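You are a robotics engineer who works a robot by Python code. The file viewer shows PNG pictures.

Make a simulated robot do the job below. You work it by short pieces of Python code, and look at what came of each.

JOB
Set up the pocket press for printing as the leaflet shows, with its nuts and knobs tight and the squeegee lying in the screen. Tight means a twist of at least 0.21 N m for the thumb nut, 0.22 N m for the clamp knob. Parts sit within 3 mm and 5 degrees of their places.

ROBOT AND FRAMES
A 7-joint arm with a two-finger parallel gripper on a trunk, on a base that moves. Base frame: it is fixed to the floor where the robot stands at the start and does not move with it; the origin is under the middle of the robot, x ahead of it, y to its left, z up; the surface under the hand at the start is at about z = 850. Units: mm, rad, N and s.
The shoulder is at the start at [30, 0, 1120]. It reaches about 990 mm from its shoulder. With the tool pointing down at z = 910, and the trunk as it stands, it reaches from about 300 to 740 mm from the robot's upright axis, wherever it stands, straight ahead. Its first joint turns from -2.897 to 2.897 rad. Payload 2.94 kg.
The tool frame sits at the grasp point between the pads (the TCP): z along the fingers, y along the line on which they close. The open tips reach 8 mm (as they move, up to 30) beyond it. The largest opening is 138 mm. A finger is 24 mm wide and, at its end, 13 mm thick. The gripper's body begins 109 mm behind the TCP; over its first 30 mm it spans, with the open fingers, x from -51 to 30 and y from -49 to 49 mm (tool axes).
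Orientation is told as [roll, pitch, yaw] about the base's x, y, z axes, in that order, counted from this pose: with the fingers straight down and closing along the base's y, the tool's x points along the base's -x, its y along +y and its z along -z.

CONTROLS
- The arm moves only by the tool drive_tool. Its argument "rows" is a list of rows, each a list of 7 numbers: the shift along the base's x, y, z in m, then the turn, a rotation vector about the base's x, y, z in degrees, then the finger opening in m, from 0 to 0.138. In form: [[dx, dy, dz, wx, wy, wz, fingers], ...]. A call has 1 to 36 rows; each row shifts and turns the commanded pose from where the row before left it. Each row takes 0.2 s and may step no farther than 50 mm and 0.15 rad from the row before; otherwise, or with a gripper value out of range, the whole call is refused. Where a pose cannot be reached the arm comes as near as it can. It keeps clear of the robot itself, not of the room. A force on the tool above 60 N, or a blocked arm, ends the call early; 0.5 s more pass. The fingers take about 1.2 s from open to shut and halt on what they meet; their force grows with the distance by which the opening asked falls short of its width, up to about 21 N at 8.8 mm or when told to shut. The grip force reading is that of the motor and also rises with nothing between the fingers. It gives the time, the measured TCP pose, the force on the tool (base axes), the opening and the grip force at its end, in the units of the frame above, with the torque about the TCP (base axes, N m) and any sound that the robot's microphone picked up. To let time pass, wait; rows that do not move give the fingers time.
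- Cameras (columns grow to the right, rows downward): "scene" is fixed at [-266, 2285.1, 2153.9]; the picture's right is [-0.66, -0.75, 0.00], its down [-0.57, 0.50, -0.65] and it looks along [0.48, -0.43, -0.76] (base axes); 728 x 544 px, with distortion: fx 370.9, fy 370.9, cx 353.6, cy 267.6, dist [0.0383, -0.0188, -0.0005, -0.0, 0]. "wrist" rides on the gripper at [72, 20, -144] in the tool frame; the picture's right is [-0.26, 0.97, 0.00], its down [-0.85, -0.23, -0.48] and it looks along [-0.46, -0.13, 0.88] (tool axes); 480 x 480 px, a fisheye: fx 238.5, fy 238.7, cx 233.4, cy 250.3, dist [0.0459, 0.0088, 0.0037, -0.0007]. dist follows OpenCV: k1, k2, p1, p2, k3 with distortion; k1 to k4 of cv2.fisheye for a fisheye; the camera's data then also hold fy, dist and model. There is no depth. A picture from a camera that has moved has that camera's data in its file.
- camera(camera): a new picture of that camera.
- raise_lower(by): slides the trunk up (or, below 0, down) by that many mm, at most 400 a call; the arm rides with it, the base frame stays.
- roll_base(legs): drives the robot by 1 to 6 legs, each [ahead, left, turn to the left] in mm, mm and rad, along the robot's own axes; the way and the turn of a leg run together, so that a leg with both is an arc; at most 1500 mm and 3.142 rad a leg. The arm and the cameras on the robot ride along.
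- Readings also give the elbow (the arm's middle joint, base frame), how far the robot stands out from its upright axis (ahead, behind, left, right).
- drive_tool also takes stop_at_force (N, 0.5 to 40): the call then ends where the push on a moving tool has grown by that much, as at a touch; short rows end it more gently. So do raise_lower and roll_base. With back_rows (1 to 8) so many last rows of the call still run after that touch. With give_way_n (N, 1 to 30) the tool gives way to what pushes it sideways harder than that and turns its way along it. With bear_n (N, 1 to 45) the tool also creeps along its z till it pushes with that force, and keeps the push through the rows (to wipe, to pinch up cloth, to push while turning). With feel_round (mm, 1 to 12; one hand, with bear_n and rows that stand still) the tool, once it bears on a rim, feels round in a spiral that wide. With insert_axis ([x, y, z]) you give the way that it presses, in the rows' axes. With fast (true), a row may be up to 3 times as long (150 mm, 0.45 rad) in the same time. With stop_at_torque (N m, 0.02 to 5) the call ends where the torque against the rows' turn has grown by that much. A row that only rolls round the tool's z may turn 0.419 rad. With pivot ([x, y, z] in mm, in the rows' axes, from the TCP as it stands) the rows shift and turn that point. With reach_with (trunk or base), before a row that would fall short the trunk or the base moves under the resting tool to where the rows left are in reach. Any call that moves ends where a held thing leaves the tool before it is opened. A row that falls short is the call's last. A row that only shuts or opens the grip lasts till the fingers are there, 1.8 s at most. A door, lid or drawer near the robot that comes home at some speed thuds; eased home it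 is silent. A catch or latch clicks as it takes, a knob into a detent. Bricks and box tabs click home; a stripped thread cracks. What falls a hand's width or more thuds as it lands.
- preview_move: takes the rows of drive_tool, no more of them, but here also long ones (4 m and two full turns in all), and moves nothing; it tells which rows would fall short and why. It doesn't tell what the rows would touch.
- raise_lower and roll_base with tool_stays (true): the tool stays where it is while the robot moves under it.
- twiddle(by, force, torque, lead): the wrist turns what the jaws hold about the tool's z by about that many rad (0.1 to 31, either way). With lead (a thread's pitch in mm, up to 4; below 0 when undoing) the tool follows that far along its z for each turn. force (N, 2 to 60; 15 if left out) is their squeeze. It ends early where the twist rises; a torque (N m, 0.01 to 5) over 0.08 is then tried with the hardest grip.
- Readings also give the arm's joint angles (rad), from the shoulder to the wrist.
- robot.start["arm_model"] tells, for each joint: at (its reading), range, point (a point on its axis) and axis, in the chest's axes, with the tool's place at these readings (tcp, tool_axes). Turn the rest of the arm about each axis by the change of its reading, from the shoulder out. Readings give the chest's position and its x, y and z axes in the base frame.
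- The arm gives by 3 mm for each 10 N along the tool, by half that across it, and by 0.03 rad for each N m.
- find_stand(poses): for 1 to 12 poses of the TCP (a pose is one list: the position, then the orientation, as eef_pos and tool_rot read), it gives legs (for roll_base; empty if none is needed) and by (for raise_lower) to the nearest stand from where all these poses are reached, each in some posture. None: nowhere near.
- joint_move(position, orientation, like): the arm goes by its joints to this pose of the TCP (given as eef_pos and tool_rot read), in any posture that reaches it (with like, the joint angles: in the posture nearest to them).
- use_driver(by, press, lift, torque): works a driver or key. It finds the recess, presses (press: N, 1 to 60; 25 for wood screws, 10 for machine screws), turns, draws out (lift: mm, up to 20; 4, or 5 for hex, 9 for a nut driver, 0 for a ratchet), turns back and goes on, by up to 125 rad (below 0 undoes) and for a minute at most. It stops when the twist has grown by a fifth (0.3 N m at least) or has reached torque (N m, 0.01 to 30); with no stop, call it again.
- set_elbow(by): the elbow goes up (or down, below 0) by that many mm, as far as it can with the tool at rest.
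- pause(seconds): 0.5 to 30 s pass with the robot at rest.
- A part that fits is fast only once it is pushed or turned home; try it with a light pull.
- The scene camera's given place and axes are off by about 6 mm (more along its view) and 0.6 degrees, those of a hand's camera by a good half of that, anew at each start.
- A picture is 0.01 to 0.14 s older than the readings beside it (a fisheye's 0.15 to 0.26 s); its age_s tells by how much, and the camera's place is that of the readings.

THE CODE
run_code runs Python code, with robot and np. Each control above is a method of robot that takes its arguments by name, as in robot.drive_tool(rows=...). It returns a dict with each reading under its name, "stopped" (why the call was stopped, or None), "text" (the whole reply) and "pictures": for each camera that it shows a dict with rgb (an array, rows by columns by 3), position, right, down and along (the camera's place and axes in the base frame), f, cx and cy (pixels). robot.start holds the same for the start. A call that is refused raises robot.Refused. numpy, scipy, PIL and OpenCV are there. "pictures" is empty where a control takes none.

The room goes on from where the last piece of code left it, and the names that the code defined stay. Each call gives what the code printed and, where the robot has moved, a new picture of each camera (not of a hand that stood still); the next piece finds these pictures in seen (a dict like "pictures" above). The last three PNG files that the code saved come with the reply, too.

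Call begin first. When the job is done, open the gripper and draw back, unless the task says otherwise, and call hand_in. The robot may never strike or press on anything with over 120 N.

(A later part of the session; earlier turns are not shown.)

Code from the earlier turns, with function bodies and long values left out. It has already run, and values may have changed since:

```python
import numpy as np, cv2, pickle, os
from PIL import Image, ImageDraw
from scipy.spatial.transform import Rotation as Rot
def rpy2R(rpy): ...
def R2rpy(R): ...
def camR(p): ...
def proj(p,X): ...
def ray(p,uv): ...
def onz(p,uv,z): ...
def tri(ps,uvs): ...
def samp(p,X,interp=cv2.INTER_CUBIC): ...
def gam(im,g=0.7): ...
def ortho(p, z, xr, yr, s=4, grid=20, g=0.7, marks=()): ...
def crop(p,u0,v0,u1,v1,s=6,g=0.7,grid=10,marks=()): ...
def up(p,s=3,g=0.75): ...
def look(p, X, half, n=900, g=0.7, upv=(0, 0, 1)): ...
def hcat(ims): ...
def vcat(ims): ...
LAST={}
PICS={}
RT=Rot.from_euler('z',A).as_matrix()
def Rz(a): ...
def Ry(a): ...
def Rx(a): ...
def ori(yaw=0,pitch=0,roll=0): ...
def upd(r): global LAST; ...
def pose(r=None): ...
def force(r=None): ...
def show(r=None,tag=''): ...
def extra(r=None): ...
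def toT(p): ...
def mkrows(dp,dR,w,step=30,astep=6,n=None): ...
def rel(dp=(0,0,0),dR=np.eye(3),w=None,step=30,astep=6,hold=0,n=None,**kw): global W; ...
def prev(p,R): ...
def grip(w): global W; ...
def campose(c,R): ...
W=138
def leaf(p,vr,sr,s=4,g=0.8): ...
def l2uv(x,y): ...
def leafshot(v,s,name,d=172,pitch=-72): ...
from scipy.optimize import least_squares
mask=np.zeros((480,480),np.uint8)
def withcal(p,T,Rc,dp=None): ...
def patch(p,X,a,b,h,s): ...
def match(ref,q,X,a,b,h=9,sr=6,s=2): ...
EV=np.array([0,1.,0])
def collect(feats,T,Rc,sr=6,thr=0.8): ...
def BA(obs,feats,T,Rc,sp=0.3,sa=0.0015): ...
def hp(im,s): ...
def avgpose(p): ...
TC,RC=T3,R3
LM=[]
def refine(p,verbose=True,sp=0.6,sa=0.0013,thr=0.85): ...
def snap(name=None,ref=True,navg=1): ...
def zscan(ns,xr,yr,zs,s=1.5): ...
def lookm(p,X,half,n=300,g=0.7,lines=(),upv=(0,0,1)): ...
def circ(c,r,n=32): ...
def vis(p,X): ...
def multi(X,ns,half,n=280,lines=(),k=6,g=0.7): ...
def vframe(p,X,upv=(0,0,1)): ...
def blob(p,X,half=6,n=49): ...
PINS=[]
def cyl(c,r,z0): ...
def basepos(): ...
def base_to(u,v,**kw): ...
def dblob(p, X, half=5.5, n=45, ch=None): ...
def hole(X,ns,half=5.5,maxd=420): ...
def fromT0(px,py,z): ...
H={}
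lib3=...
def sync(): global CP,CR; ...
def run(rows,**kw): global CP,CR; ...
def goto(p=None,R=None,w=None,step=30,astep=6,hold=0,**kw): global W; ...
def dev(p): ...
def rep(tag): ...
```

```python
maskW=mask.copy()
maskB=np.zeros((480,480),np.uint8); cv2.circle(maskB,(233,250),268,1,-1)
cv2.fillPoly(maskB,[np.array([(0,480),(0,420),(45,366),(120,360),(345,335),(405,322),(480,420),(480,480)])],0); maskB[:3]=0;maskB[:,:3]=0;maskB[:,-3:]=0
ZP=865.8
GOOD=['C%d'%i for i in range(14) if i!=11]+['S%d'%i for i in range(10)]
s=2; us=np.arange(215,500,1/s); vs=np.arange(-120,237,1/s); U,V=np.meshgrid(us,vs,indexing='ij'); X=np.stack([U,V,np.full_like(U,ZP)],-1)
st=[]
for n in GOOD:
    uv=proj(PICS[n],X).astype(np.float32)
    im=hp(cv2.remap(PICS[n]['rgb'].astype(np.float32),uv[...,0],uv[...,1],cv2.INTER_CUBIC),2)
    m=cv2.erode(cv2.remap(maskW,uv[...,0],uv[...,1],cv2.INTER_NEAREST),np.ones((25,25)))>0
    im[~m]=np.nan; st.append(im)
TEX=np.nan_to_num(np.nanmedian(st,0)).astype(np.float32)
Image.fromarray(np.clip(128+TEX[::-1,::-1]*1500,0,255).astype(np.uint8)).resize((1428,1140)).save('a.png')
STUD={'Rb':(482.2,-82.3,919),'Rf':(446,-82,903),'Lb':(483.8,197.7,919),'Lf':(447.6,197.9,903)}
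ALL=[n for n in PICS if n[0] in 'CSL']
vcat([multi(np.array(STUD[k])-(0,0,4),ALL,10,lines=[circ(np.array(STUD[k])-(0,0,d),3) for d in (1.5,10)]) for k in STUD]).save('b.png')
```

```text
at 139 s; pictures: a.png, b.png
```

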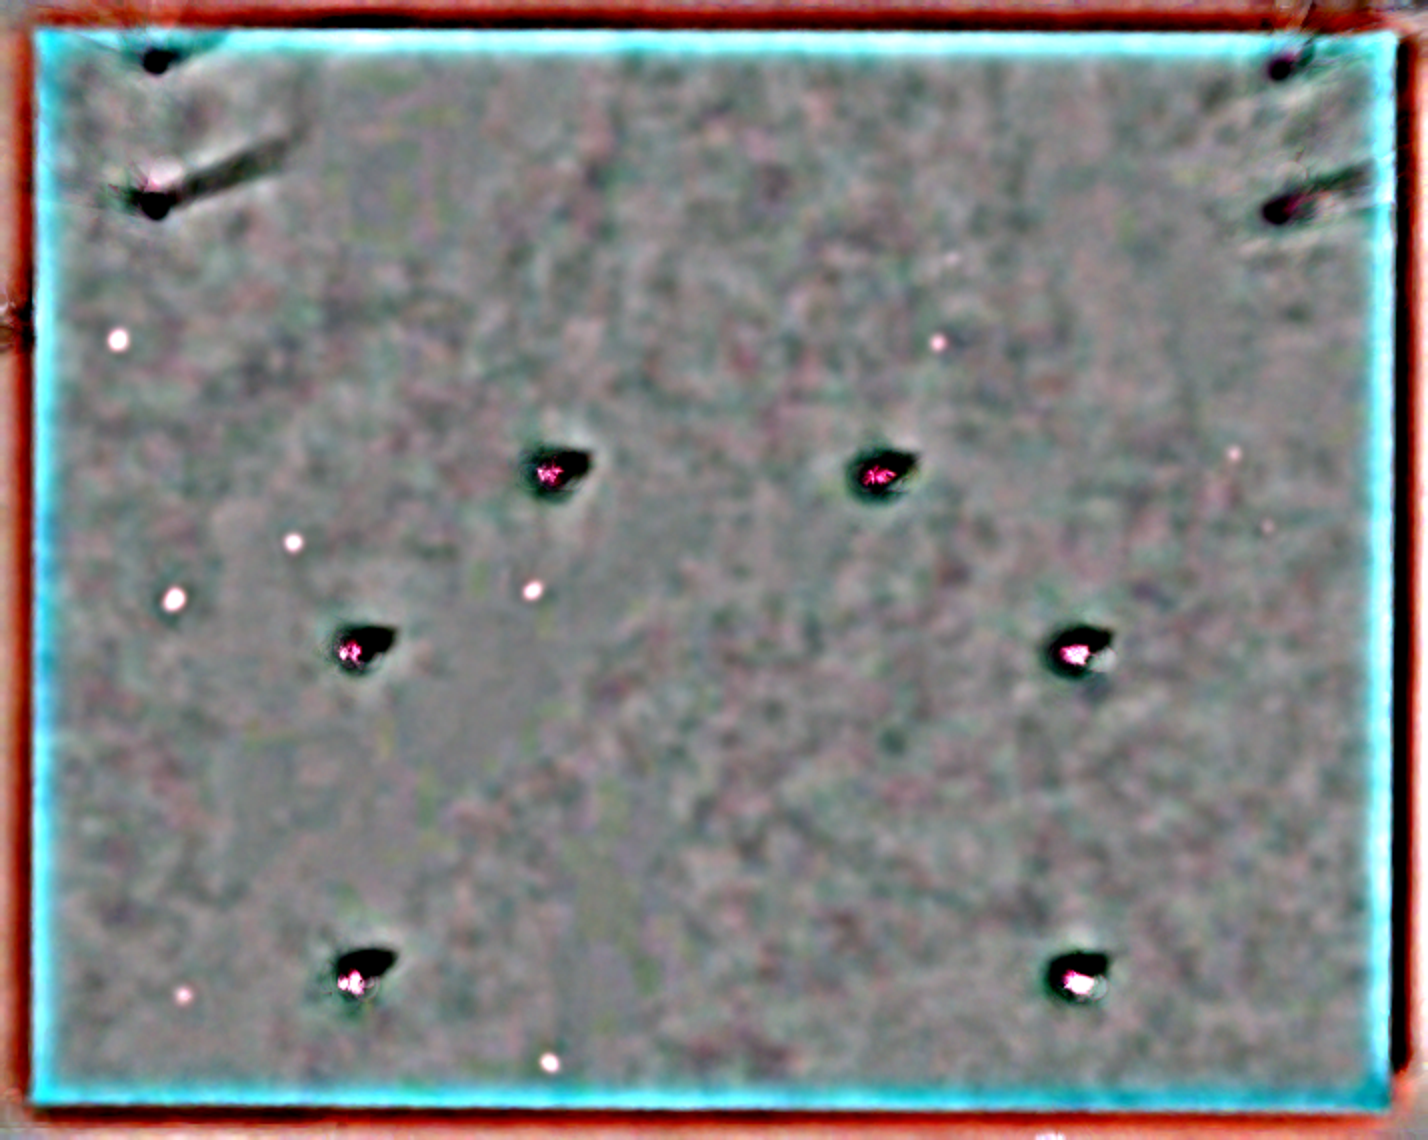

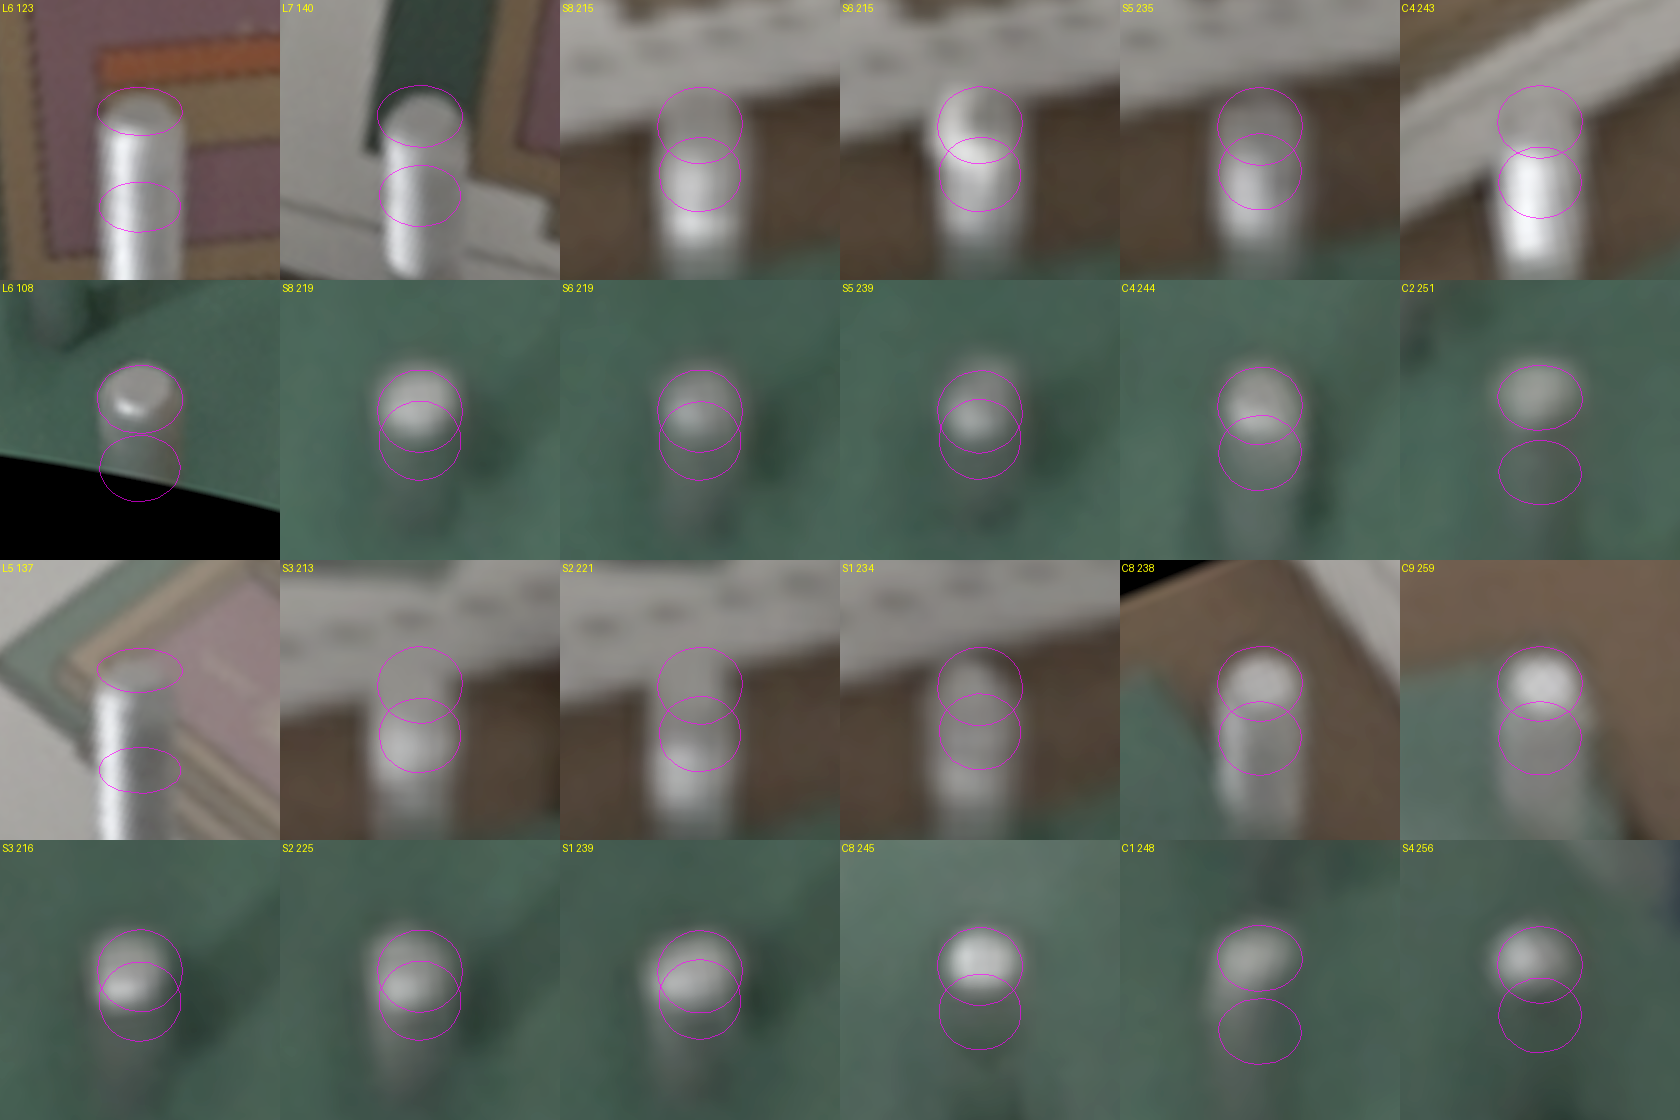

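```python
STUD={'Rb':np.array((482.1,-82.4,918)),'Rf':np.array((446.1,-82.15,903)),'Lb':np.array((483.7,198.05,918)),'Lf':np.array((447.7,198.25,903))}
PYAW=-0.32
EU=np.array([1.,0,0])
LMP=[]
for px,py in [(118,340),(293,542),(174,599),(532,590),(938,342),(183,995),(549,1062),(1233,453)]:
    i=int(round(len(us)-1-py/2)); j=int(round(len(vs)-1-px/2))
    if i<18: continue
    LMP.append((np.array([us[i],vs[j],ZP]),EV,EU,TEX[i-18:i+19,j-18:j+19].copy()))
USEPINS=list(range(6))
def lmobs(p,thr=0.85):
    global mask
    mask=maskB; Xs=[];uv=[];wt=[];kind=[]
    for L,th,w_,kd in ((LM,thr,0.12,0),(LMP,0.6,0.2,1)):
        for X,a,b,rf in L:
            u=proj(p,X)
            if not(5<u[0]<475 and 5<u[1]<400): continue
            r=match(rf,p,X,a,b,9,5)
            if r and r[0]>th: Xs.append(X); uv.append(r[1]); wt.append(w_); kind.append(kd)
    for i in USEPINS:
        X=PINS[i]
        if all(vis(p,X+d) for d in [(8,8,0),(-8,8,0),(8,-8,0),(-8,-8,0)]):
            u=blob(p,X); u=blob(p,onz(p,u,X[2]))
            if np.linalg.norm(u-proj(p,X))<3.5: Xs.append(X); uv.append(u); wt.append(0.4); kind.append(2)
    mask=maskW
    return np.array(Xs),np.array(uv),np.array(wt),np.array(kind)
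def refine(p,verbose=True,sp=0.7,sa=0.0012,thr=0.85):
    Xs,uv,wt,kind=lmobs(p,thr)
    if len(Xs)<4:
        if verbose: print('  refine: too few',len(Xs))
        return p
    f=lambda d:np.r_[((proj(withcal(p,TC,RC,d),Xs)-uv)/wt[:,None]).ravel(),d[:3]/sp,d[3:]/sa]
    d=least_squares(f,np.zeros(6),loss='cauchy',f_scale=2,x_scale=[1,1,1,.002,.002,.002]).x
    q=withcal(p,TC,RC,d); q['tcp']=p['tcp']+d[:3]; q['R']=Rot.from_rotvec(d[3:]).as_matrix()@p['R']
    e=np.linalg.norm(proj(q,Xs)-uv,axis=1)
    if verbose: print('  refine n=',np.bincount(kind,minlength=3),d[:3],np.degrees(d[3:]),'med px',[round(float(np.median(e[kind==k])),2) for k in range(3) if (kind==k).any()])
    return q
for n in ['F27','Ft27','Ft55','S3','S8','C11']: q=refine(PICS[n]); print(n,q['tcp'])
goto((None,None,1000),w=60); goto((560,511,960),ori(-6),hold=2); goto((569,511,945),hold=2); show()
p=snap('A0',ref=False)
ortho(p,887.6,(470,660),(440,610),s=6,grid=10,marks=[(*H[k][:2],) for k in ('blkA1','blkA2','blkB1','blkB2')]).save('a.png')
```

```text
refine n= [11  6  5] [ 0.31 -0.43 -0.3 ] [-0.06  0.01 -0.  ] med px [0.06, 0.07, 0.25]
F27 [425.13  60.6  926.66]
  refine n= [4 6 4] [ 0.37  1.16 -0.29] [-0.03  0.02  0.06] med px [0.06, 0.1, 0.28]
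Ft27 [424.34  60.08 895.54]
  refine n= [4 5 4] [-0.45  0.73  0.3 ] [-0.01  0.    0.04] med px [0.13, 0.06, 0.26]
Ft55 [423.66  59.59 895.5 ]
  refine n= [31  6  5] [ 0.01 -0.06  0.04] [0.02 0.03 0.02] med px [0.09, 0.12, 0.33]
S3 [464.2  196.48 962.01]
  refine n= [34  4  3] [0.08 0.03 0.17] [ 0.    0.12 -0.01] med px [0.09, 0.18, 0.35]
S8 [463.56 -83.12 964.89]
  refine n= [0 5 6] [ 0.74  0.89 -0.23] [ 0.01 -0.01  0.01] med px [0.06, 0.18]
C11 [330.24  60.99 938.82]
 t 144.6 pos [567.2 509.4 943.9] rpy [ 0.1 -0.1 -5.8] F [ 0.3 -0.1  0.3] T [-0.02 -0.02  0.02] w 59.7 gf 0.1 stop None
   | mean force: [0.24, -0.12, -0.1]
   | joints allow a turn about the tool's z of: [2.967, -3.84]
at 145 s; pictures: scene, wrist, a.png
```

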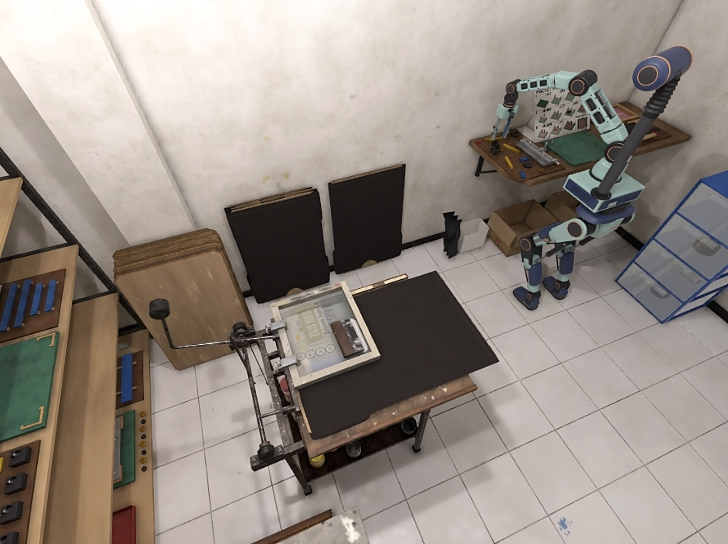

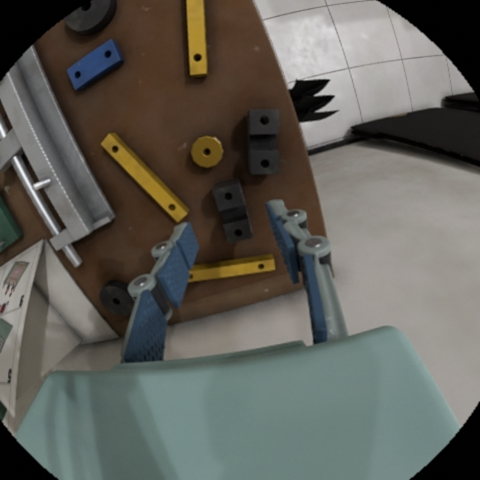

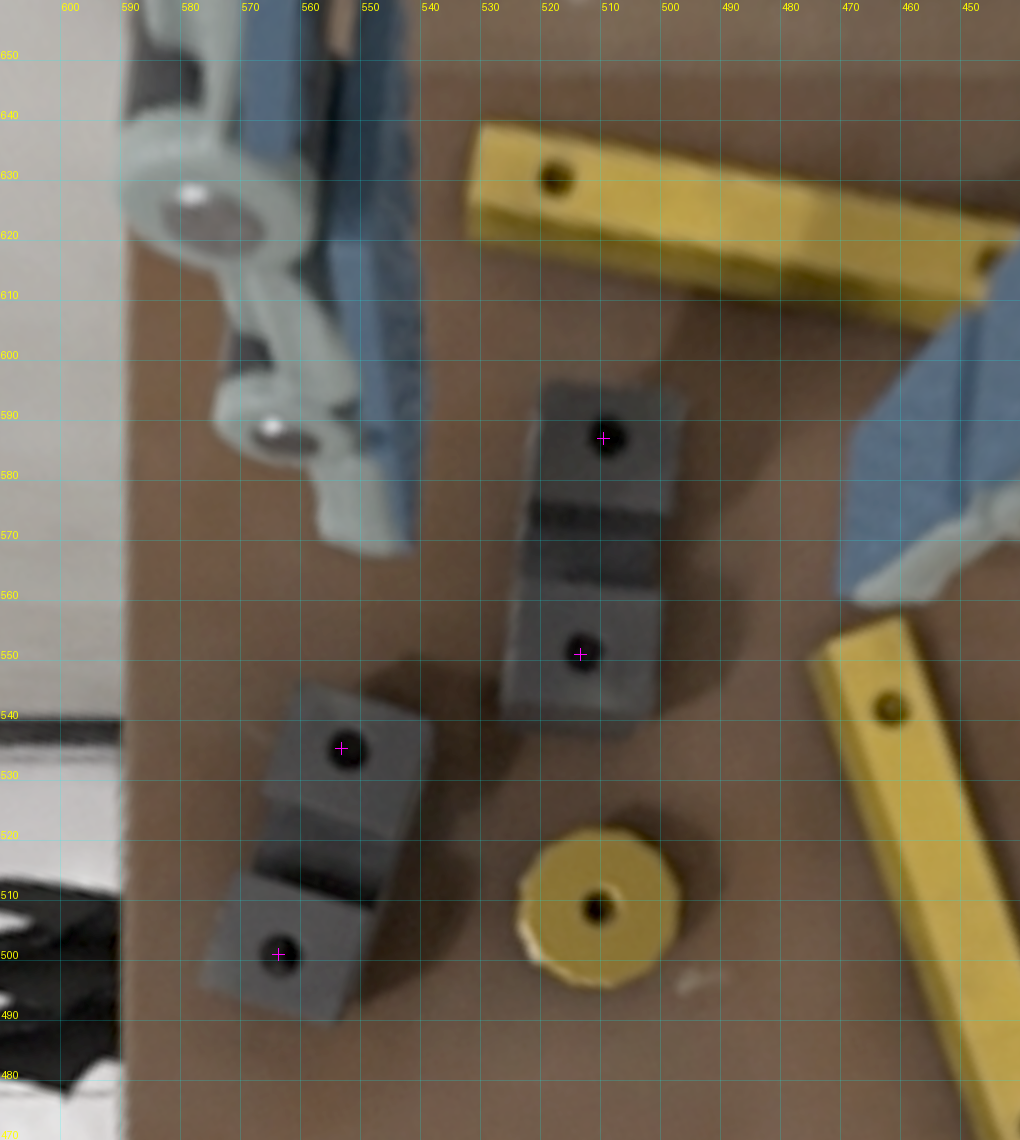

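```python
def est():
    p=snap(ref=False); return p
def tool_of(p,X): return p['R'].T@(np.asarray(X,float)-p['tcp'])
def holes_in(p,guess,z,half=5.5):
    return [onz(p,dblob(p,(g[0],g[1],z),half),z) for g in guess]
def nudge(target,p,R=None,hold=1,**kw):
    d=np.array([0 if t is None else t-a for t,a in zip(target,p['tcp'])])
    dR=np.eye(3) if R is None else R@p['R'].T
    return rel(d,dR,hold=hold,**kw)
p=PICS['A0']; h=holes_in(p,[H['blkA1'],H['blkA2']],887.6); c=(h[0]+h[1])/2; d=h[0]-h[1]; yaw=np.degrees(np.arctan2(d[1],d[0])); print(c,yaw,np.linalg.norm(d))
nudge((c[0],c[1],925),p,ori(yaw),w=44); p=est(); print(p['tcp'])
nudge((c[0],c[1],899.5),p,step=5,stop_at_force=6); show(); p=snap('A1',ref=False)
h=holes_in(p,[H['blkA1'],H['blkA2']],887.6); print([tool_of(p,x) for x in h],p['tcp'])
```

```text
[569.24 510.84 887.6 ] -6.490388246030323 36.27193133439519
[568.85 508.79 925.59]
 t 147.1 pos [571.6 514.  899. ] rpy [ 0.   0.1 -6.8] F [-0.6  0.1  0. ] T [ 0.01 -0.04 -0.01] w 43.9 gf 0.0 stop None
   | joints allow a turn about the tool's z of: [2.967, -3.84]
[array([-15.46,  -1.84,  12.55]), array([20.29, -2.32, 12.58])] [571.42 513.86 900.17]
at 147 s; pictures: scene, wrist
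```

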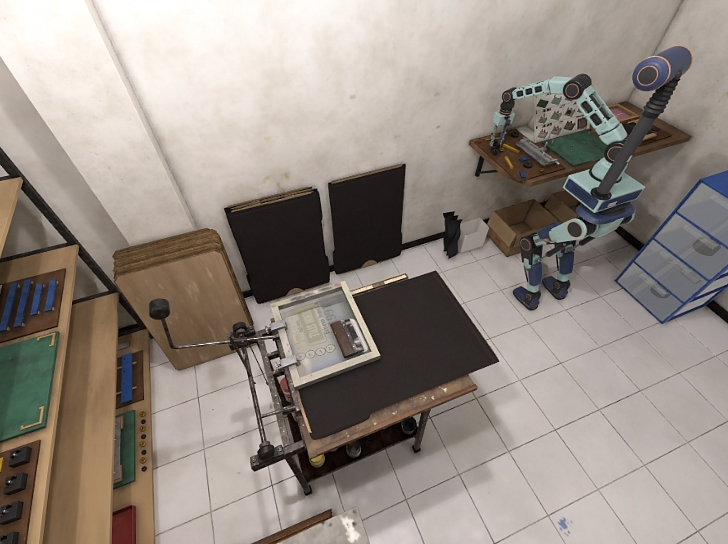

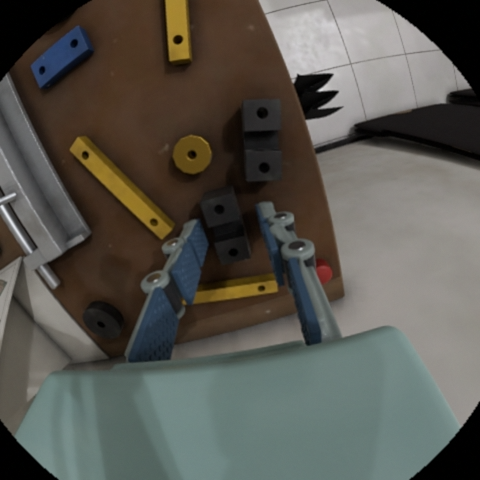

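```python
p=PICS['A1']
for it in range(3):
    h=holes_in(p,[H['blkA1'],H['blkA2']],887.6); c=(h[0]+h[1])/2; e=c-p['tcp']; print('err',e[:2],p['tcp'][2])
    if np.linalg.norm(e[:2])<0.8: break
    rel((e[0],e[1],0),hold=1); p=est()
grip(12); show(); p=snap('A2',ref=False)
h=holes_in(p,[H['blkA1'],H['blkA2']],887.6); HT=[tool_of(p,x) for x in h]; print(HT,p['tcp'])
rel((0,0,15),step=5); rel((0,0,60),step=15,hold=2); show(); p=snap('A3',ref=False)
def tl(p,x): return p['tcp']+p['R']@np.asarray(x,float)
h=[onz(p,dblob(p,tl(p,x)),tl(p,x)[2]) for x in HT]; HT=[tool_of(p,x) for x in h]; print(HT)
c=p['tcp']; ortho(p,h[0][2],(c[0]-45,c[0]+45),(c[1]-45,c[1]+45),s=8,grid=10,marks=[x[:2] for x in h]).save('a.png')
```

```text
err [-2.65 -1.77] 900.1677796787407
err [-1.24 -1.64] 899.8705130042526
err [1.34 0.6 ] 899.6980801674122
 t 149.3 pos [569.5 509.9 899.7] rpy [ 0.   0.1 -6.8] F [-0.1  0.8 -0.1] T [-0.01  0.01 -0.01] w 23.7 gf 20.7 stop None
   | mean force: [0.09, 0.0, -0.22]
   | joints allow a turn about the tool's z of: [2.967, -3.84]
[array([-18.99,   0.17,  12.39]), array([17.  ,  0.39, 12.43])] [568.86 510.5  900.01]
 t 151.5 pos [568.  511.1 974.8] rpy [-0.   0.2 -6.8] F [ 0.3  0.3 -2. ] T [-0.01 -0.01  0.02] w 23.7 gf 20.3 stop None
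   | mean force: [-0.25, -0.42, -2.06]
   | joints allow a turn about the tool's z of: [2.967, -3.84]
[array([-19.04,   0.05,  12.39]), array([17.02,  0.36, 12.43])]
at 152 s; pictures: scene, wrist, a.png
```

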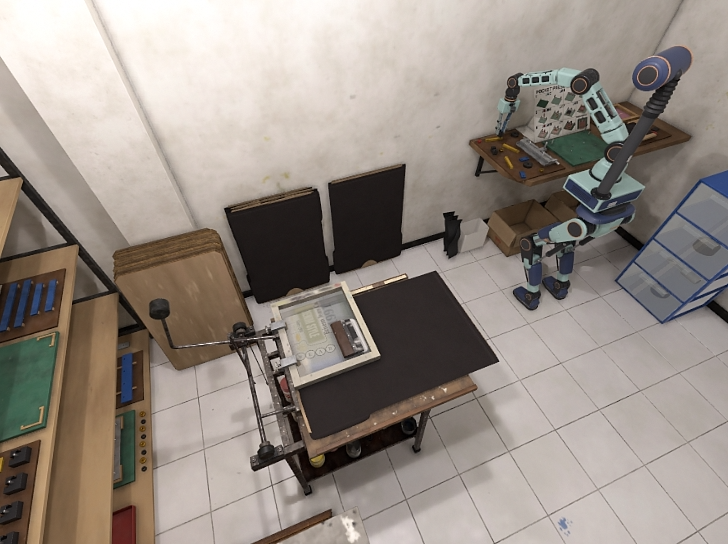

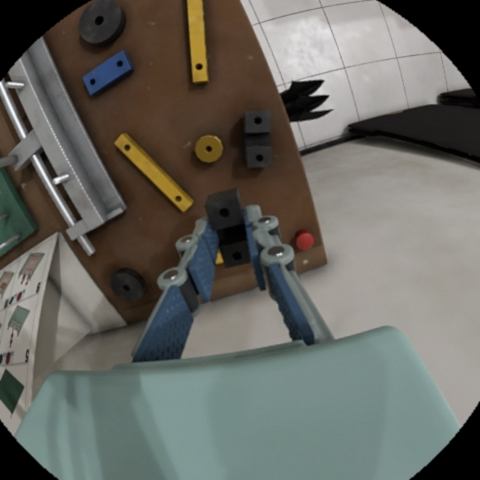

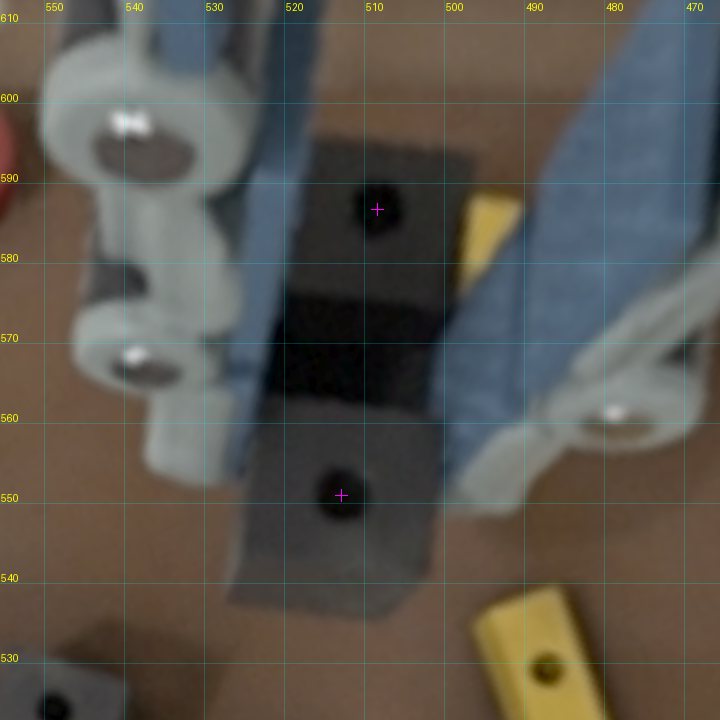

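```python
def servo(target,R,tol=0.35,atol=0.35,n=6,lift=8,name=None,ref=True,ztol=1.5):
    target=np.asarray(target,float)
    for it in range(n+1):
        p=snap(name,ref=False)
        if ref: p=refine(p,verbose=(it==0))
        if name: PICS[name]=p
        e=target-p['tcp']; dR=R@p['R'].T; a=Rot.from_matrix(dR).as_rotvec(degrees=True)
        print('  servo',it,'err',e,'ang',a)
        if (np.linalg.norm(e[:2])<tol and abs(e[2])<ztol and np.abs(a).max()<atol) or it==n: break
        g=1.0 if it==0 else 0.8
        if np.abs(a).max()<atol*0.7: dR=np.eye(3)
        run(mkrows(e*g+(0,0,lift),dR,W,n=1)+[[0,0,0,0,0,0,W/1000]]+mkrows(np.array([0,0,-lift]),np.eye(3),W,n=2)+[[0,0,0,0,0,0,W/1000]]*2)
    return p
def place_pose(HT,targets,base_yaw=0,z=None):
    # tool pose (tool down) that puts tool-frame points HT over the targets
    HT=np.array(HT); tg=np.array(targets)
    R=ori(base_yaw)
    if len(HT)==2:
        d=R@(HT[0]-HT[1]); t=tg[0]-tg[1]
        da=np.degrees(np.arctan2(t[1],t[0])-np.arctan2(d[1],d[0])); da=(da+180)%360-180
        R=ori(base_yaw+da)
    c=tg.mean(0)-R@HT.mean(0); c[2]=z
    return c,R
goto((520,400,1010)); 
c,R=place_pose(HT,[STUD['Lb'],STUD['Lf']],0,960.5); print(c,np.degrees(R2rpy(R)))
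goto((c[0],c[1],1000),R); goto(c,R,step=10,hold=2); show()
p=servo(c,R,name='A4')
h=[onz(p,dblob(p,tl(p,x)),tl(p,x)[2]) for x in HT]; print([tool_of(p,x) for x in h],h)
```

```text
[464.69 197.94 960.5 ] [0.   0.   0.18]
 t 156.1 pos [464.3 197.3 961.6] rpy [0.  0.  0.2] F [ 0.7 -0.4 -1.6] T [-0.    0.01 -0.02] w 23.7 gf 20.4 stop None
   | mean force: [-0.03, 0.08, -2.48]
   | joints allow a turn about the tool's z of: [4.014, -3.665]
  refine n= [30  6  5] [-0.1   0.94 -0.59] [-0.03  0.03  0.06] med px [0.1, 0.11, 0.33]
  servo 0 err [ 0.42  0.39 -1.39] ang [-0.   -0.   -0.06]
  servo 1 err [-0.21 -0.97  0.23] ang [-0.01 -0.02 -0.03]
  servo 2 err [ 0.53 -0.11 -0.19] ang [-0.04  0.01 -0.04]
  servo 3 err [-0.11 -0.03 -1.42] ang [ 0.   -0.   -0.02]
[array([-18.76,   0.08,  12.39]), array([16.9 ,  0.45, 12.43])] [array([483.56, 198.12, 949.53]), array([447.9 , 198.36, 949.49])]
at 160 s; pictures: scene, wrist
```

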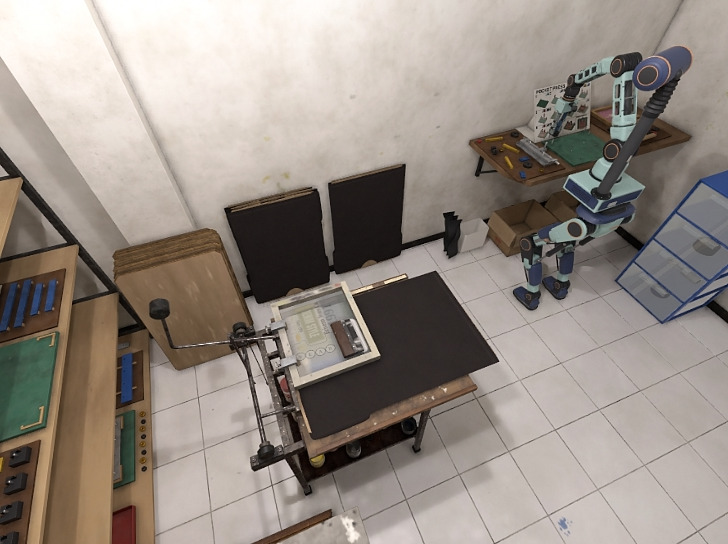

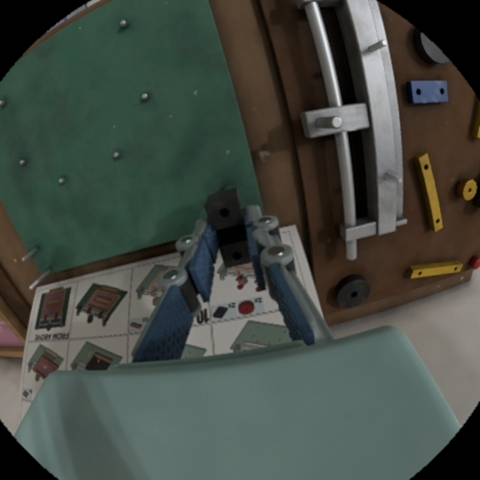

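```python
def down(d,f=4,step=1.5,tgt=None):
    r=rel((0,0,-d),step=step,stop_at_force=f)
    p=snap(ref=False); p=refine(p,verbose=False)
    print('down',d,'-> tcp',p['tcp'],'' if tgt is None else 'lat err %s'%(np.asarray(tgt)[:2]-p['tcp'][:2]),'F',force(),'STOP' if r['stopped'] else '',[l for l in r['text'].split('\n') if 'sound' in l or 'heard' in l])
    return r,p
r,p=down(12,tgt=c)
if not r['stopped']: r,p=down(14,tgt=c)
if not r['stopped']: r,p=down(36,f=6,step=2.5,tgt=c)
show()
```

```text
down 12 -> tcp [464.48 197.17 949.64] lat err [0.21 0.77] F [ 0.2  -0.25 -1.5 ]  []
down 14 -> tcp [464.27 197.73 934.95] lat err [0.42 0.21] F [ 0.95  0.03 -1.8 ]  []
down 36 -> tcp [465.32 197.73 906.61] lat err [-0.62  0.21] F [-0.06  1.04 -1.  ] STOP []
 t 167.9 pos [464.9 196.9 906.8] rpy [0.  0.  0.1] F [-0.1  1.  -1. ] T [ 0.01  0.03 -0.01] w 23.7 gf 20.8 stop stopped in row 14: the force on the tool changed by as much as was asked; the commanded pose now lies on the row's line, as far along as the tool got
   | joints allow a turn about the tool's z of: [4.014, -3.665]
   | stopped in row 14: the force on the tool changed by as much as was asked; the commanded pose now lies on the row's line, as far along as the tool got
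at 168 s; pictures: scene, wrist
```

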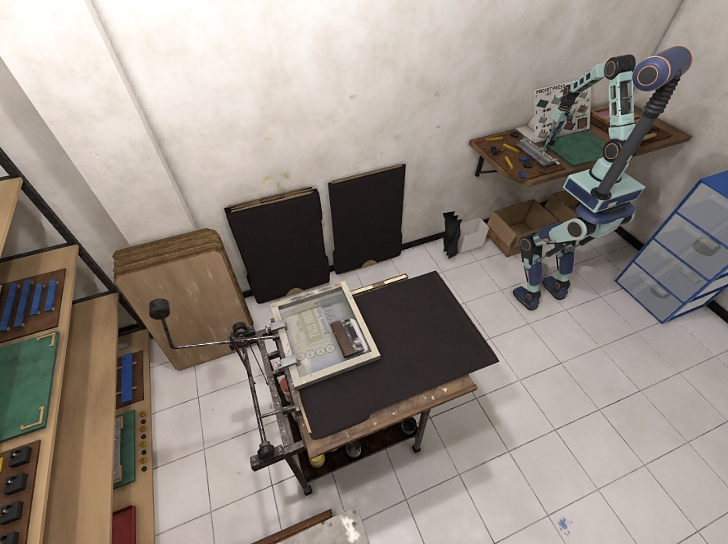

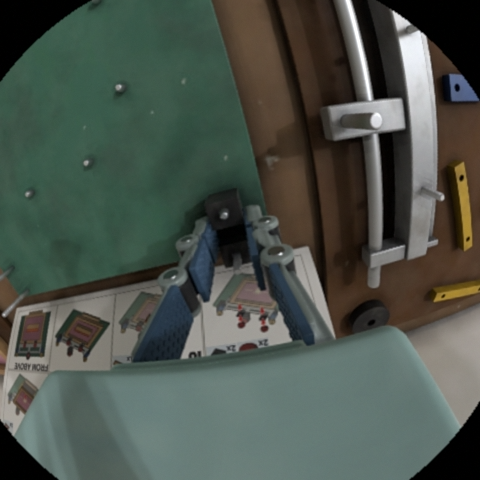

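```python
r,p=down(5,f=8,step=1,tgt=c); show()
grip(46); goto((None,None,960),step=15,hold=2); p=snap('A5'); show()
goto((450,170,975),ori(-40),hold=2); p2=snap('A6')
def box(c,L,Wd,z0,z1,yaw=0):
    R=Rz(yaw); q=[np.array([c[0],c[1],0])+R@np.array([a*L/2,b*Wd/2,0]) for a,b in[(1,1),(1,-1),(-1,-1),(-1,1),(1,1)]]
    return [[x+(0,0,z) for x in q] for z in (z0,z1)]
cL=(STUD['Lb']+STUD['Lf'])/2
hcat([lookm(q,(cL[0],cL[1],885),45,700,lines=box(cL,54,24,866,894,PYAW)) for q in (p,p2)]).save('a.png')
```

```text
down 5 -> tcp [465.33 197.74 906.65] lat err [-0.63  0.2 ] F [ 0.21 -0.56 -0.2 ] STOP []
 t 169.3 pos [464.9 196.9 906.8] rpy [0.  0.  0.2] F [ 0.2 -0.6 -0.2] T [-0.03  0.02 -0.01] w 23.7 gf 21.1 stop stopped in row 5: the force on the tool changed by as much as was asked; the commanded pose now lies on the row's line, as far along as the tool got
   | joints allow a turn about the tool's z of: [4.014, -3.665]
   | stopped in row 5: the force on the tool changed by as much as was asked; the commanded pose now lies on the row's line, as far along as the tool got
  refine n= [31  6  5] [-0.7   0.82  0.11] [ 0.01 -0.02 -0.04] med px [0.09, 0.09, 0.42]
 t 171.4 pos [465.3 195.2 960.6] rpy [0.  0.  0.2] F [-0.3 -1.5 -0.8] T [0.   0.02 0.  ] w 45.9 gf 0.1 stop None
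   | mean force: [0.25, -0.31, -0.45]
   | joints allow a turn about the tool's z of: [4.014, -3.665]
  refine n= [22  7  6] [0.17 0.65 1.01] [-0.07 -0.03  0.  ] med px [0.14, 0.08, 0.24]
at 173 s; pictures: scene, wrist, a.png
```

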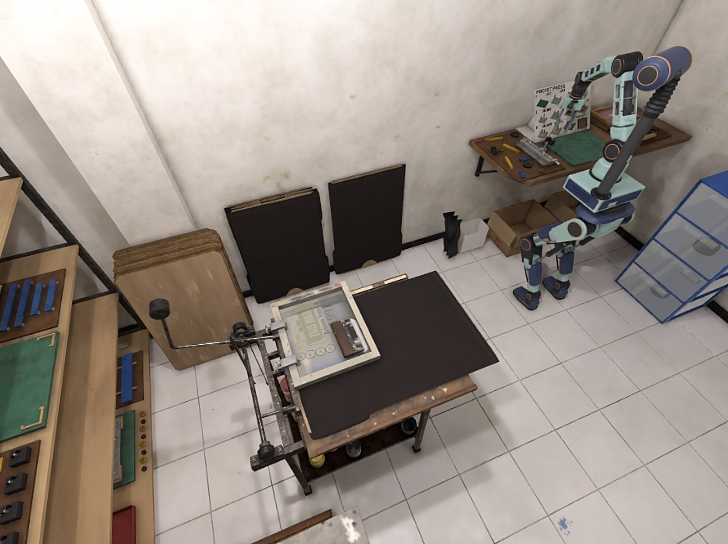

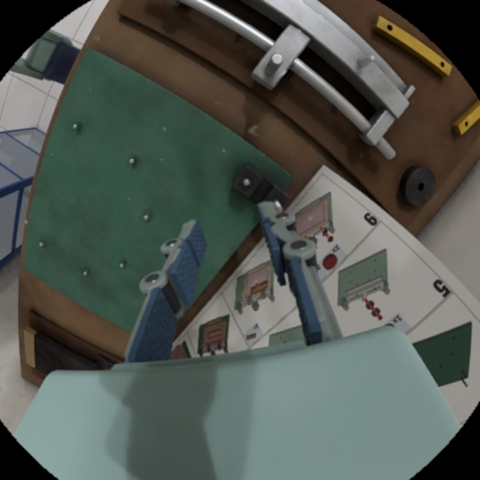

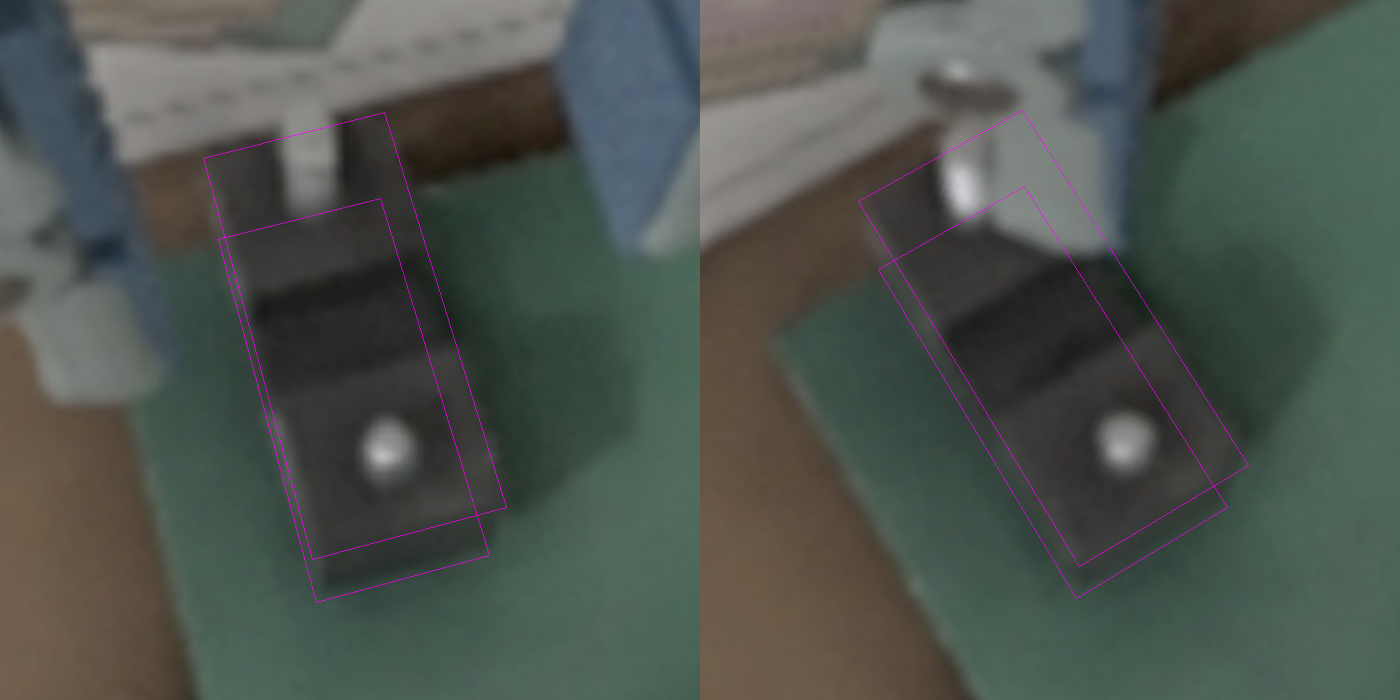

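```python
def locate(p,keys,z,half=5.5):
    h=holes_in(p,[H[k] for k in keys],z,half); c=np.mean(h,0)
    yaw=None
    if len(h)==2: d=h[0]-h[1]; yaw=np.degrees(np.arctan2(d[1],d[0]))
    return h,c,yaw
def hover_servo(keys,zt,zh,R,half=5.5,off=(0,0),tol=0.7,n=4,lift=6):
    # centre the tool over the holes, last motion downward
    for it in range(n+1):
        p=est(); h,c,yaw=locate(p,keys,zt,half); e=np.array([c[0]+off[0],c[1]+off[1],zh])-p['tcp']
        print('  hover',it,'err',e,'c',c,'yaw',yaw)
        if np.linalg.norm(e[:2])<tol or it==n: break
        run(mkrows(e*(1 if it==0 else .8)+(0,0,lift),R@p['R'].T if it==0 else np.eye(3),W,n=1)+[[0,0,0,0,0,0,W/1000]]+mkrows(np.array([0,0,-lift]),np.eye(3),W,n=2)+[[0,0,0,0,0,0,W/1000]]*2)
    return p,h
def inhand(p,HT,half=5.5):
    h=[onz(p,dblob(p,tl(p,x),half),tl(p,x)[2]) for x in HT]; return [tool_of(p,x) for x in h]
goto((470,300,1010),ori(-17),w=37); goto((518,558.4,960)); goto((None,None,926),step=10,hold=2)
p,h=hover_servo(['blkB1','blkB2'],887.8,925,ori(-17))
r=rel((0,0,901.5-p['tcp'][2]),step=5,stop_at_force=5); show(); p=est()
h,c,yaw=locate(p,['blkB1','blkB2'],887.8); print(c-p['tcp'])
```

```text
hover 0 err [ 0.   -0.31 -0.21] c [518.52 558.32 887.8 ] yaw -18.18920669571979
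 t 179.8 pos [518.7 558.9 901.9] rpy [ -0.2   0.  -17.1] F [ 0.5  0.4 -0.7] T [-0.02 -0.02  0.01] w 36.8 gf 0.1 stop None
   | joints allow a turn about the tool's z of: [2.793, -4.363]
[ -1.06   0.4  -14.41]
at 180 s; pictures: scene, wrist
```

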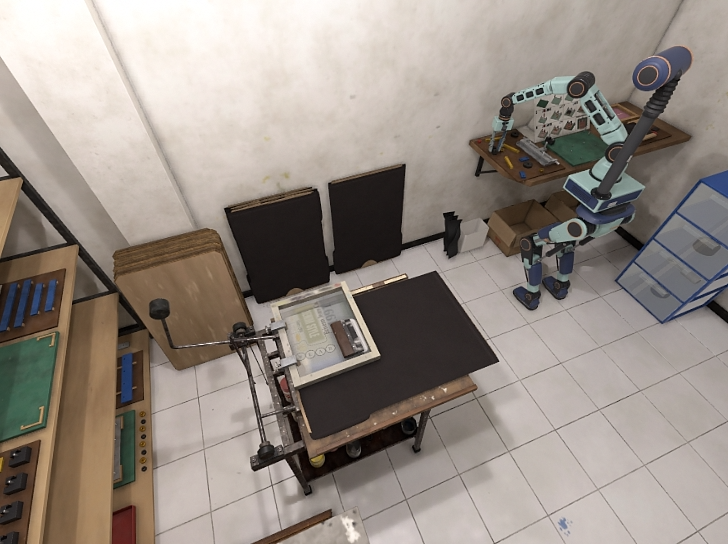

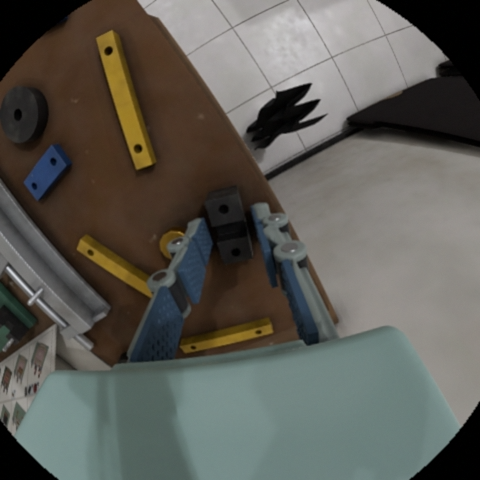

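```python
grip(12); show(); p=est(); h,c,yaw=locate(p,['blkB1','blkB2'],887.8); HT=[tool_of(p,x) for x in h]; print(HT)
rel((0,0,15),step=5); goto((None,None,1010),step=20,hold=1); show(); p=est(); HT=inhand(p,HT); print(HT)
zb=HT[0][2]+28
c,R=place_pose(HT,[STUD['Rb'],STUD['Rf']],0,918+4+zb); print(c,np.degrees(R2rpy(R)))
goto((460,300,1015),R); goto((c[0],c[1],1010),R); goto(c,R,step=10,hold=2); show()
p=servo(c,R,name='B4'); print(inhand(p,HT))
```

```text
t 180.3 pos [518.7 558.9 901.9] rpy [ -0.2   0.  -17.1] F [-0.7 -0.7 -0.1] T [-0.    0.04 -0.02] w 23.8 gf 21.4 stop None
   | mean force: [-0.21, 0.1, 0.13]
   | joints allow a turn about the tool's z of: [2.793, -4.363]
[array([-17.82,  -0.04,  14.39]), array([18.47,  0.53, 14.43])]
 t 182.9 pos [ 518.2  560.1 1008.5] rpy [ -0.2   0.  -17.1] F [ 0.5  0.5 -2.4] T [-0.01  0.02  0.03] w 23.8 gf 20.3 stop None
   | joints allow a turn about the tool's z of: [2.618, -4.189]
[array([-17.8 ,  -0.03,  14.39]), array([18.43,  0.52, 14.43])]
[464.42 -82.52 964.39] [0.   0.   0.46]
 t 189.6 pos [464.5 -82.5 962.1] rpy [-0.2 -0.1  0.5] F [ 0.5 -0.7 -1.8] T [-0.02 -0.01 -0.02] w 23.8 gf 20.9 stop None
   | mean force: [0.05, 0.28, -2.96]
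   | joints allow a turn about the tool's z of: [4.189, -2.618]
  refine n= [35  4  3] [-0.14  0.08  0.36] [ 0.01  0.12 -0.04] med px [0.09, 0.11, 0.31]
  servo 0 err [0.09 0.42 1.  ] ang [ 0.15 -0.05  0.08]
  servo 1 err [ 1.34  0.13 -0.32] ang [ 0.19 -0.01  0.08]
  servo 2 err [-0.81  0.47  0.52] ang [ 0.18 -0.03  0.09]
  servo 3 err [-0.41 -1.35 -0.04] ang [ 0.19 -0.02  0.08]
  servo 4 err [ 0.65  0.07 -0.27] ang [ 0.17 -0.06  0.08]
  servo 5 err [-0.72  1.09 -0.01] ang [ 0.16 -0.02  0.08]
  servo 6 err [ 0.17 -0.67  0.72] ang [ 0.19 -0.03  0.09]
[array([-17.65,  -0.02,  14.39]), array([18.31,  0.57, 14.43])]
at 198 s; pictures: scene, wrist
```

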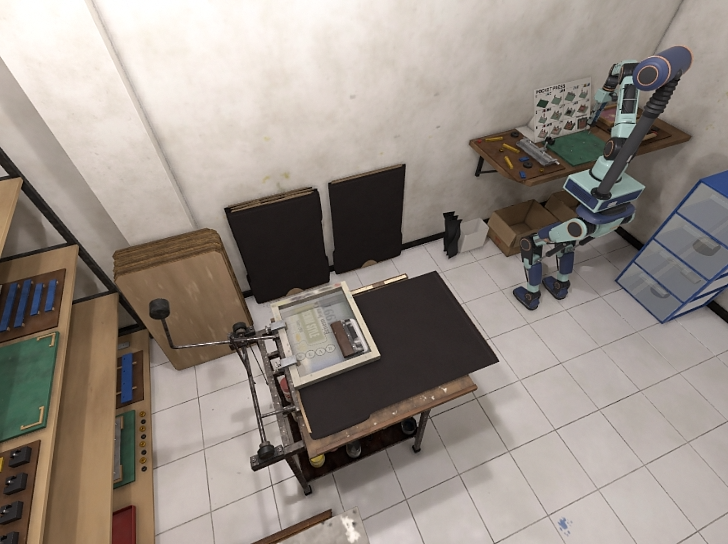

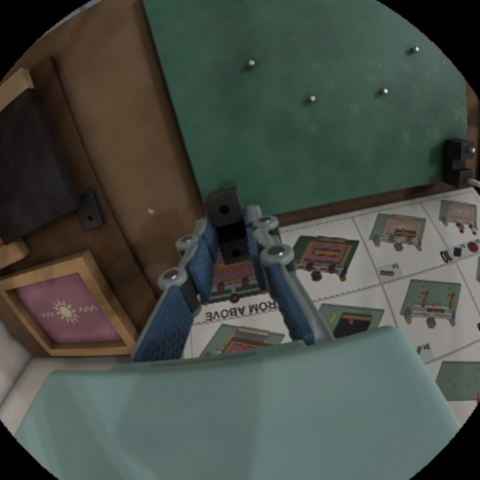

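```python
r,p=down(12,tgt=c)
if not r['stopped']: r,p=down(14,tgt=c)
if not r['stopped']: r,p=down(36,f=6,step=2.5,tgt=c)
print('expected seat',866+zb)
```

```text
down 12 -> tcp [464.13 -82.25 953.57] lat err [ 0.29 -0.26] F [ 0.92 -0.2  -2.1 ]  []
down 14 -> tcp [464.44 -81.9  938.96] lat err [-0.03 -0.62] F [-0.67 -1.09 -2.5 ]  []
down 36 -> tcp [464.48 -82.43 909.1 ] lat err [-0.06 -0.09] F [0.85 0.31 0.3 ] STOP []
expected seat 908.3944388161237
at 205 s; pictures: scene, wrist
```

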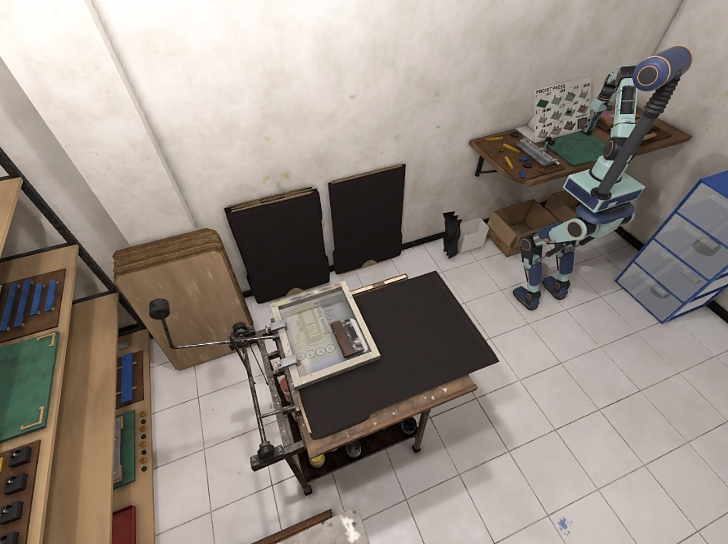

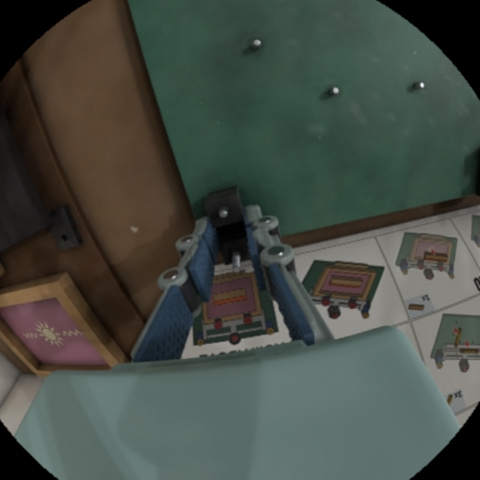

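```python
grip(46); goto((None,None,965),step=15,hold=2); p=snap('B5')
goto((440,60,1010),w=138)
views=[([420,250,990],60,-25,0),([430,340,1000],90,0,0),([420,440,985],-90,-20,0),([330,340,975],0,-35,0),([480,350,985],0,0,0)]
for i,(t,y,pt,rl) in enumerate(views):
    if i==2: goto((420,380,1010),ori(0))
    goto(t,ori(y,pt,rl),hold=3); show(tag=str(i)); snap('H%d'%i)
print(LAST['joint angles'])
ims=[lookm(PICS['H%d'%i],(412,335,880),190,800,g=0.8) for i in range(4)]
vcat([hcat(ims[:2]),hcat(ims[2:])]).save('a.png')
```

```text
refine n= [38  5  3] [1.69 0.34 0.24] [-0.06 -0.01  0.01] med px [0.1, 0.11, 0.23]
0 t 211.8 pos [419.8 248.4 991.7] rpy [ -0.1 -24.9  59.6] F [-0.8  0.5 -0.2] T [-0.    0.01  0.  ] w 137.4 gf 0.0 stop None
   | mean force: [0.04, 0.63, 0.14]
   | joints allow a turn about the tool's z of: [5.061, -1.222]
  refine n= [27  3  0] [-1.04  1.35  0.42] [0.04 0.02 0.15] med px [0.13, 0.18]
1 t 213.9 pos [ 431.3  338.9 1000.5] rpy [ 0.3 -0.1 90. ] F [ 0.4 -0.5  0.7] T [-0.01 -0.    0.  ] w 137.4 gf 0.1 stop None
   | mean force: [0.4, -0.1, -0.43]
   | joints allow a turn about the tool's z of: [5.411, -2.443]
  refine n= [13  4  0] [-0.25  0.79  0.16] [ 0.01 -0.05  0.04] med px [0.08, 0.1]
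2 t 221.2 pos [421.5 437.2 985.3] rpy [  0.2 -20.2 -90.1] F [-0.5  0.4  0.4] T [0.01 0.   0.03] w 137.4 gf 0.0 stop None
   | mean force: [-0.22, -0.16, -0.34]
   | joints allow a turn about the tool's z of: [1.92, -5.76]
  refine n= [7 3 6] [-0.22 -0.38 -1.  ] [-0.07  0.04 -0.02] med px [0.15, 0.28, 0.81]
3 t 224.1 pos [350.4 362.8 977.9] rpy [  0.5 -31.3 -20.9] F [-0.4 -0.   0. ] T [ 0.02 -0.03  0.03] w 137.4 gf 0.2 stop None
   | out of reach, approached as far as the arm can: row 13 (row 13: joint 4 at its end (1 is at the shoulder); short by 7.0 mm and 0.07 rad)
   | joints allow a turn about the tool's z of: [1.047, -4.712]
  refine n= [6 6 4] [0.47 0.65 0.33] [-0.09  0.02 -0.96] med px [0.12, 0.22, 0.59]
4 t 226.1 pos [480.8 350.1 984.4] rpy [-0.5 -0.1  0.1] F [0.4 0.8 0.1] T [0.01 0.   0.01] w 137.4 gf 0.0 stop None
   | mean force: [0.28, 0.06, 0.44]
   | joints allow a turn about the tool's z of: [3.665, -3.84]
  refine n= [36  5  2] [-0.21  0.93  0.27] [0.05 0.08 0.  ] med px [0.13, 0.18, 0.39]
[-0.305, 0.459, -0.264, 1.738, 0.133, 0.962, -0.005]
at 226 s; pictures: scene, wrist, a.png
```

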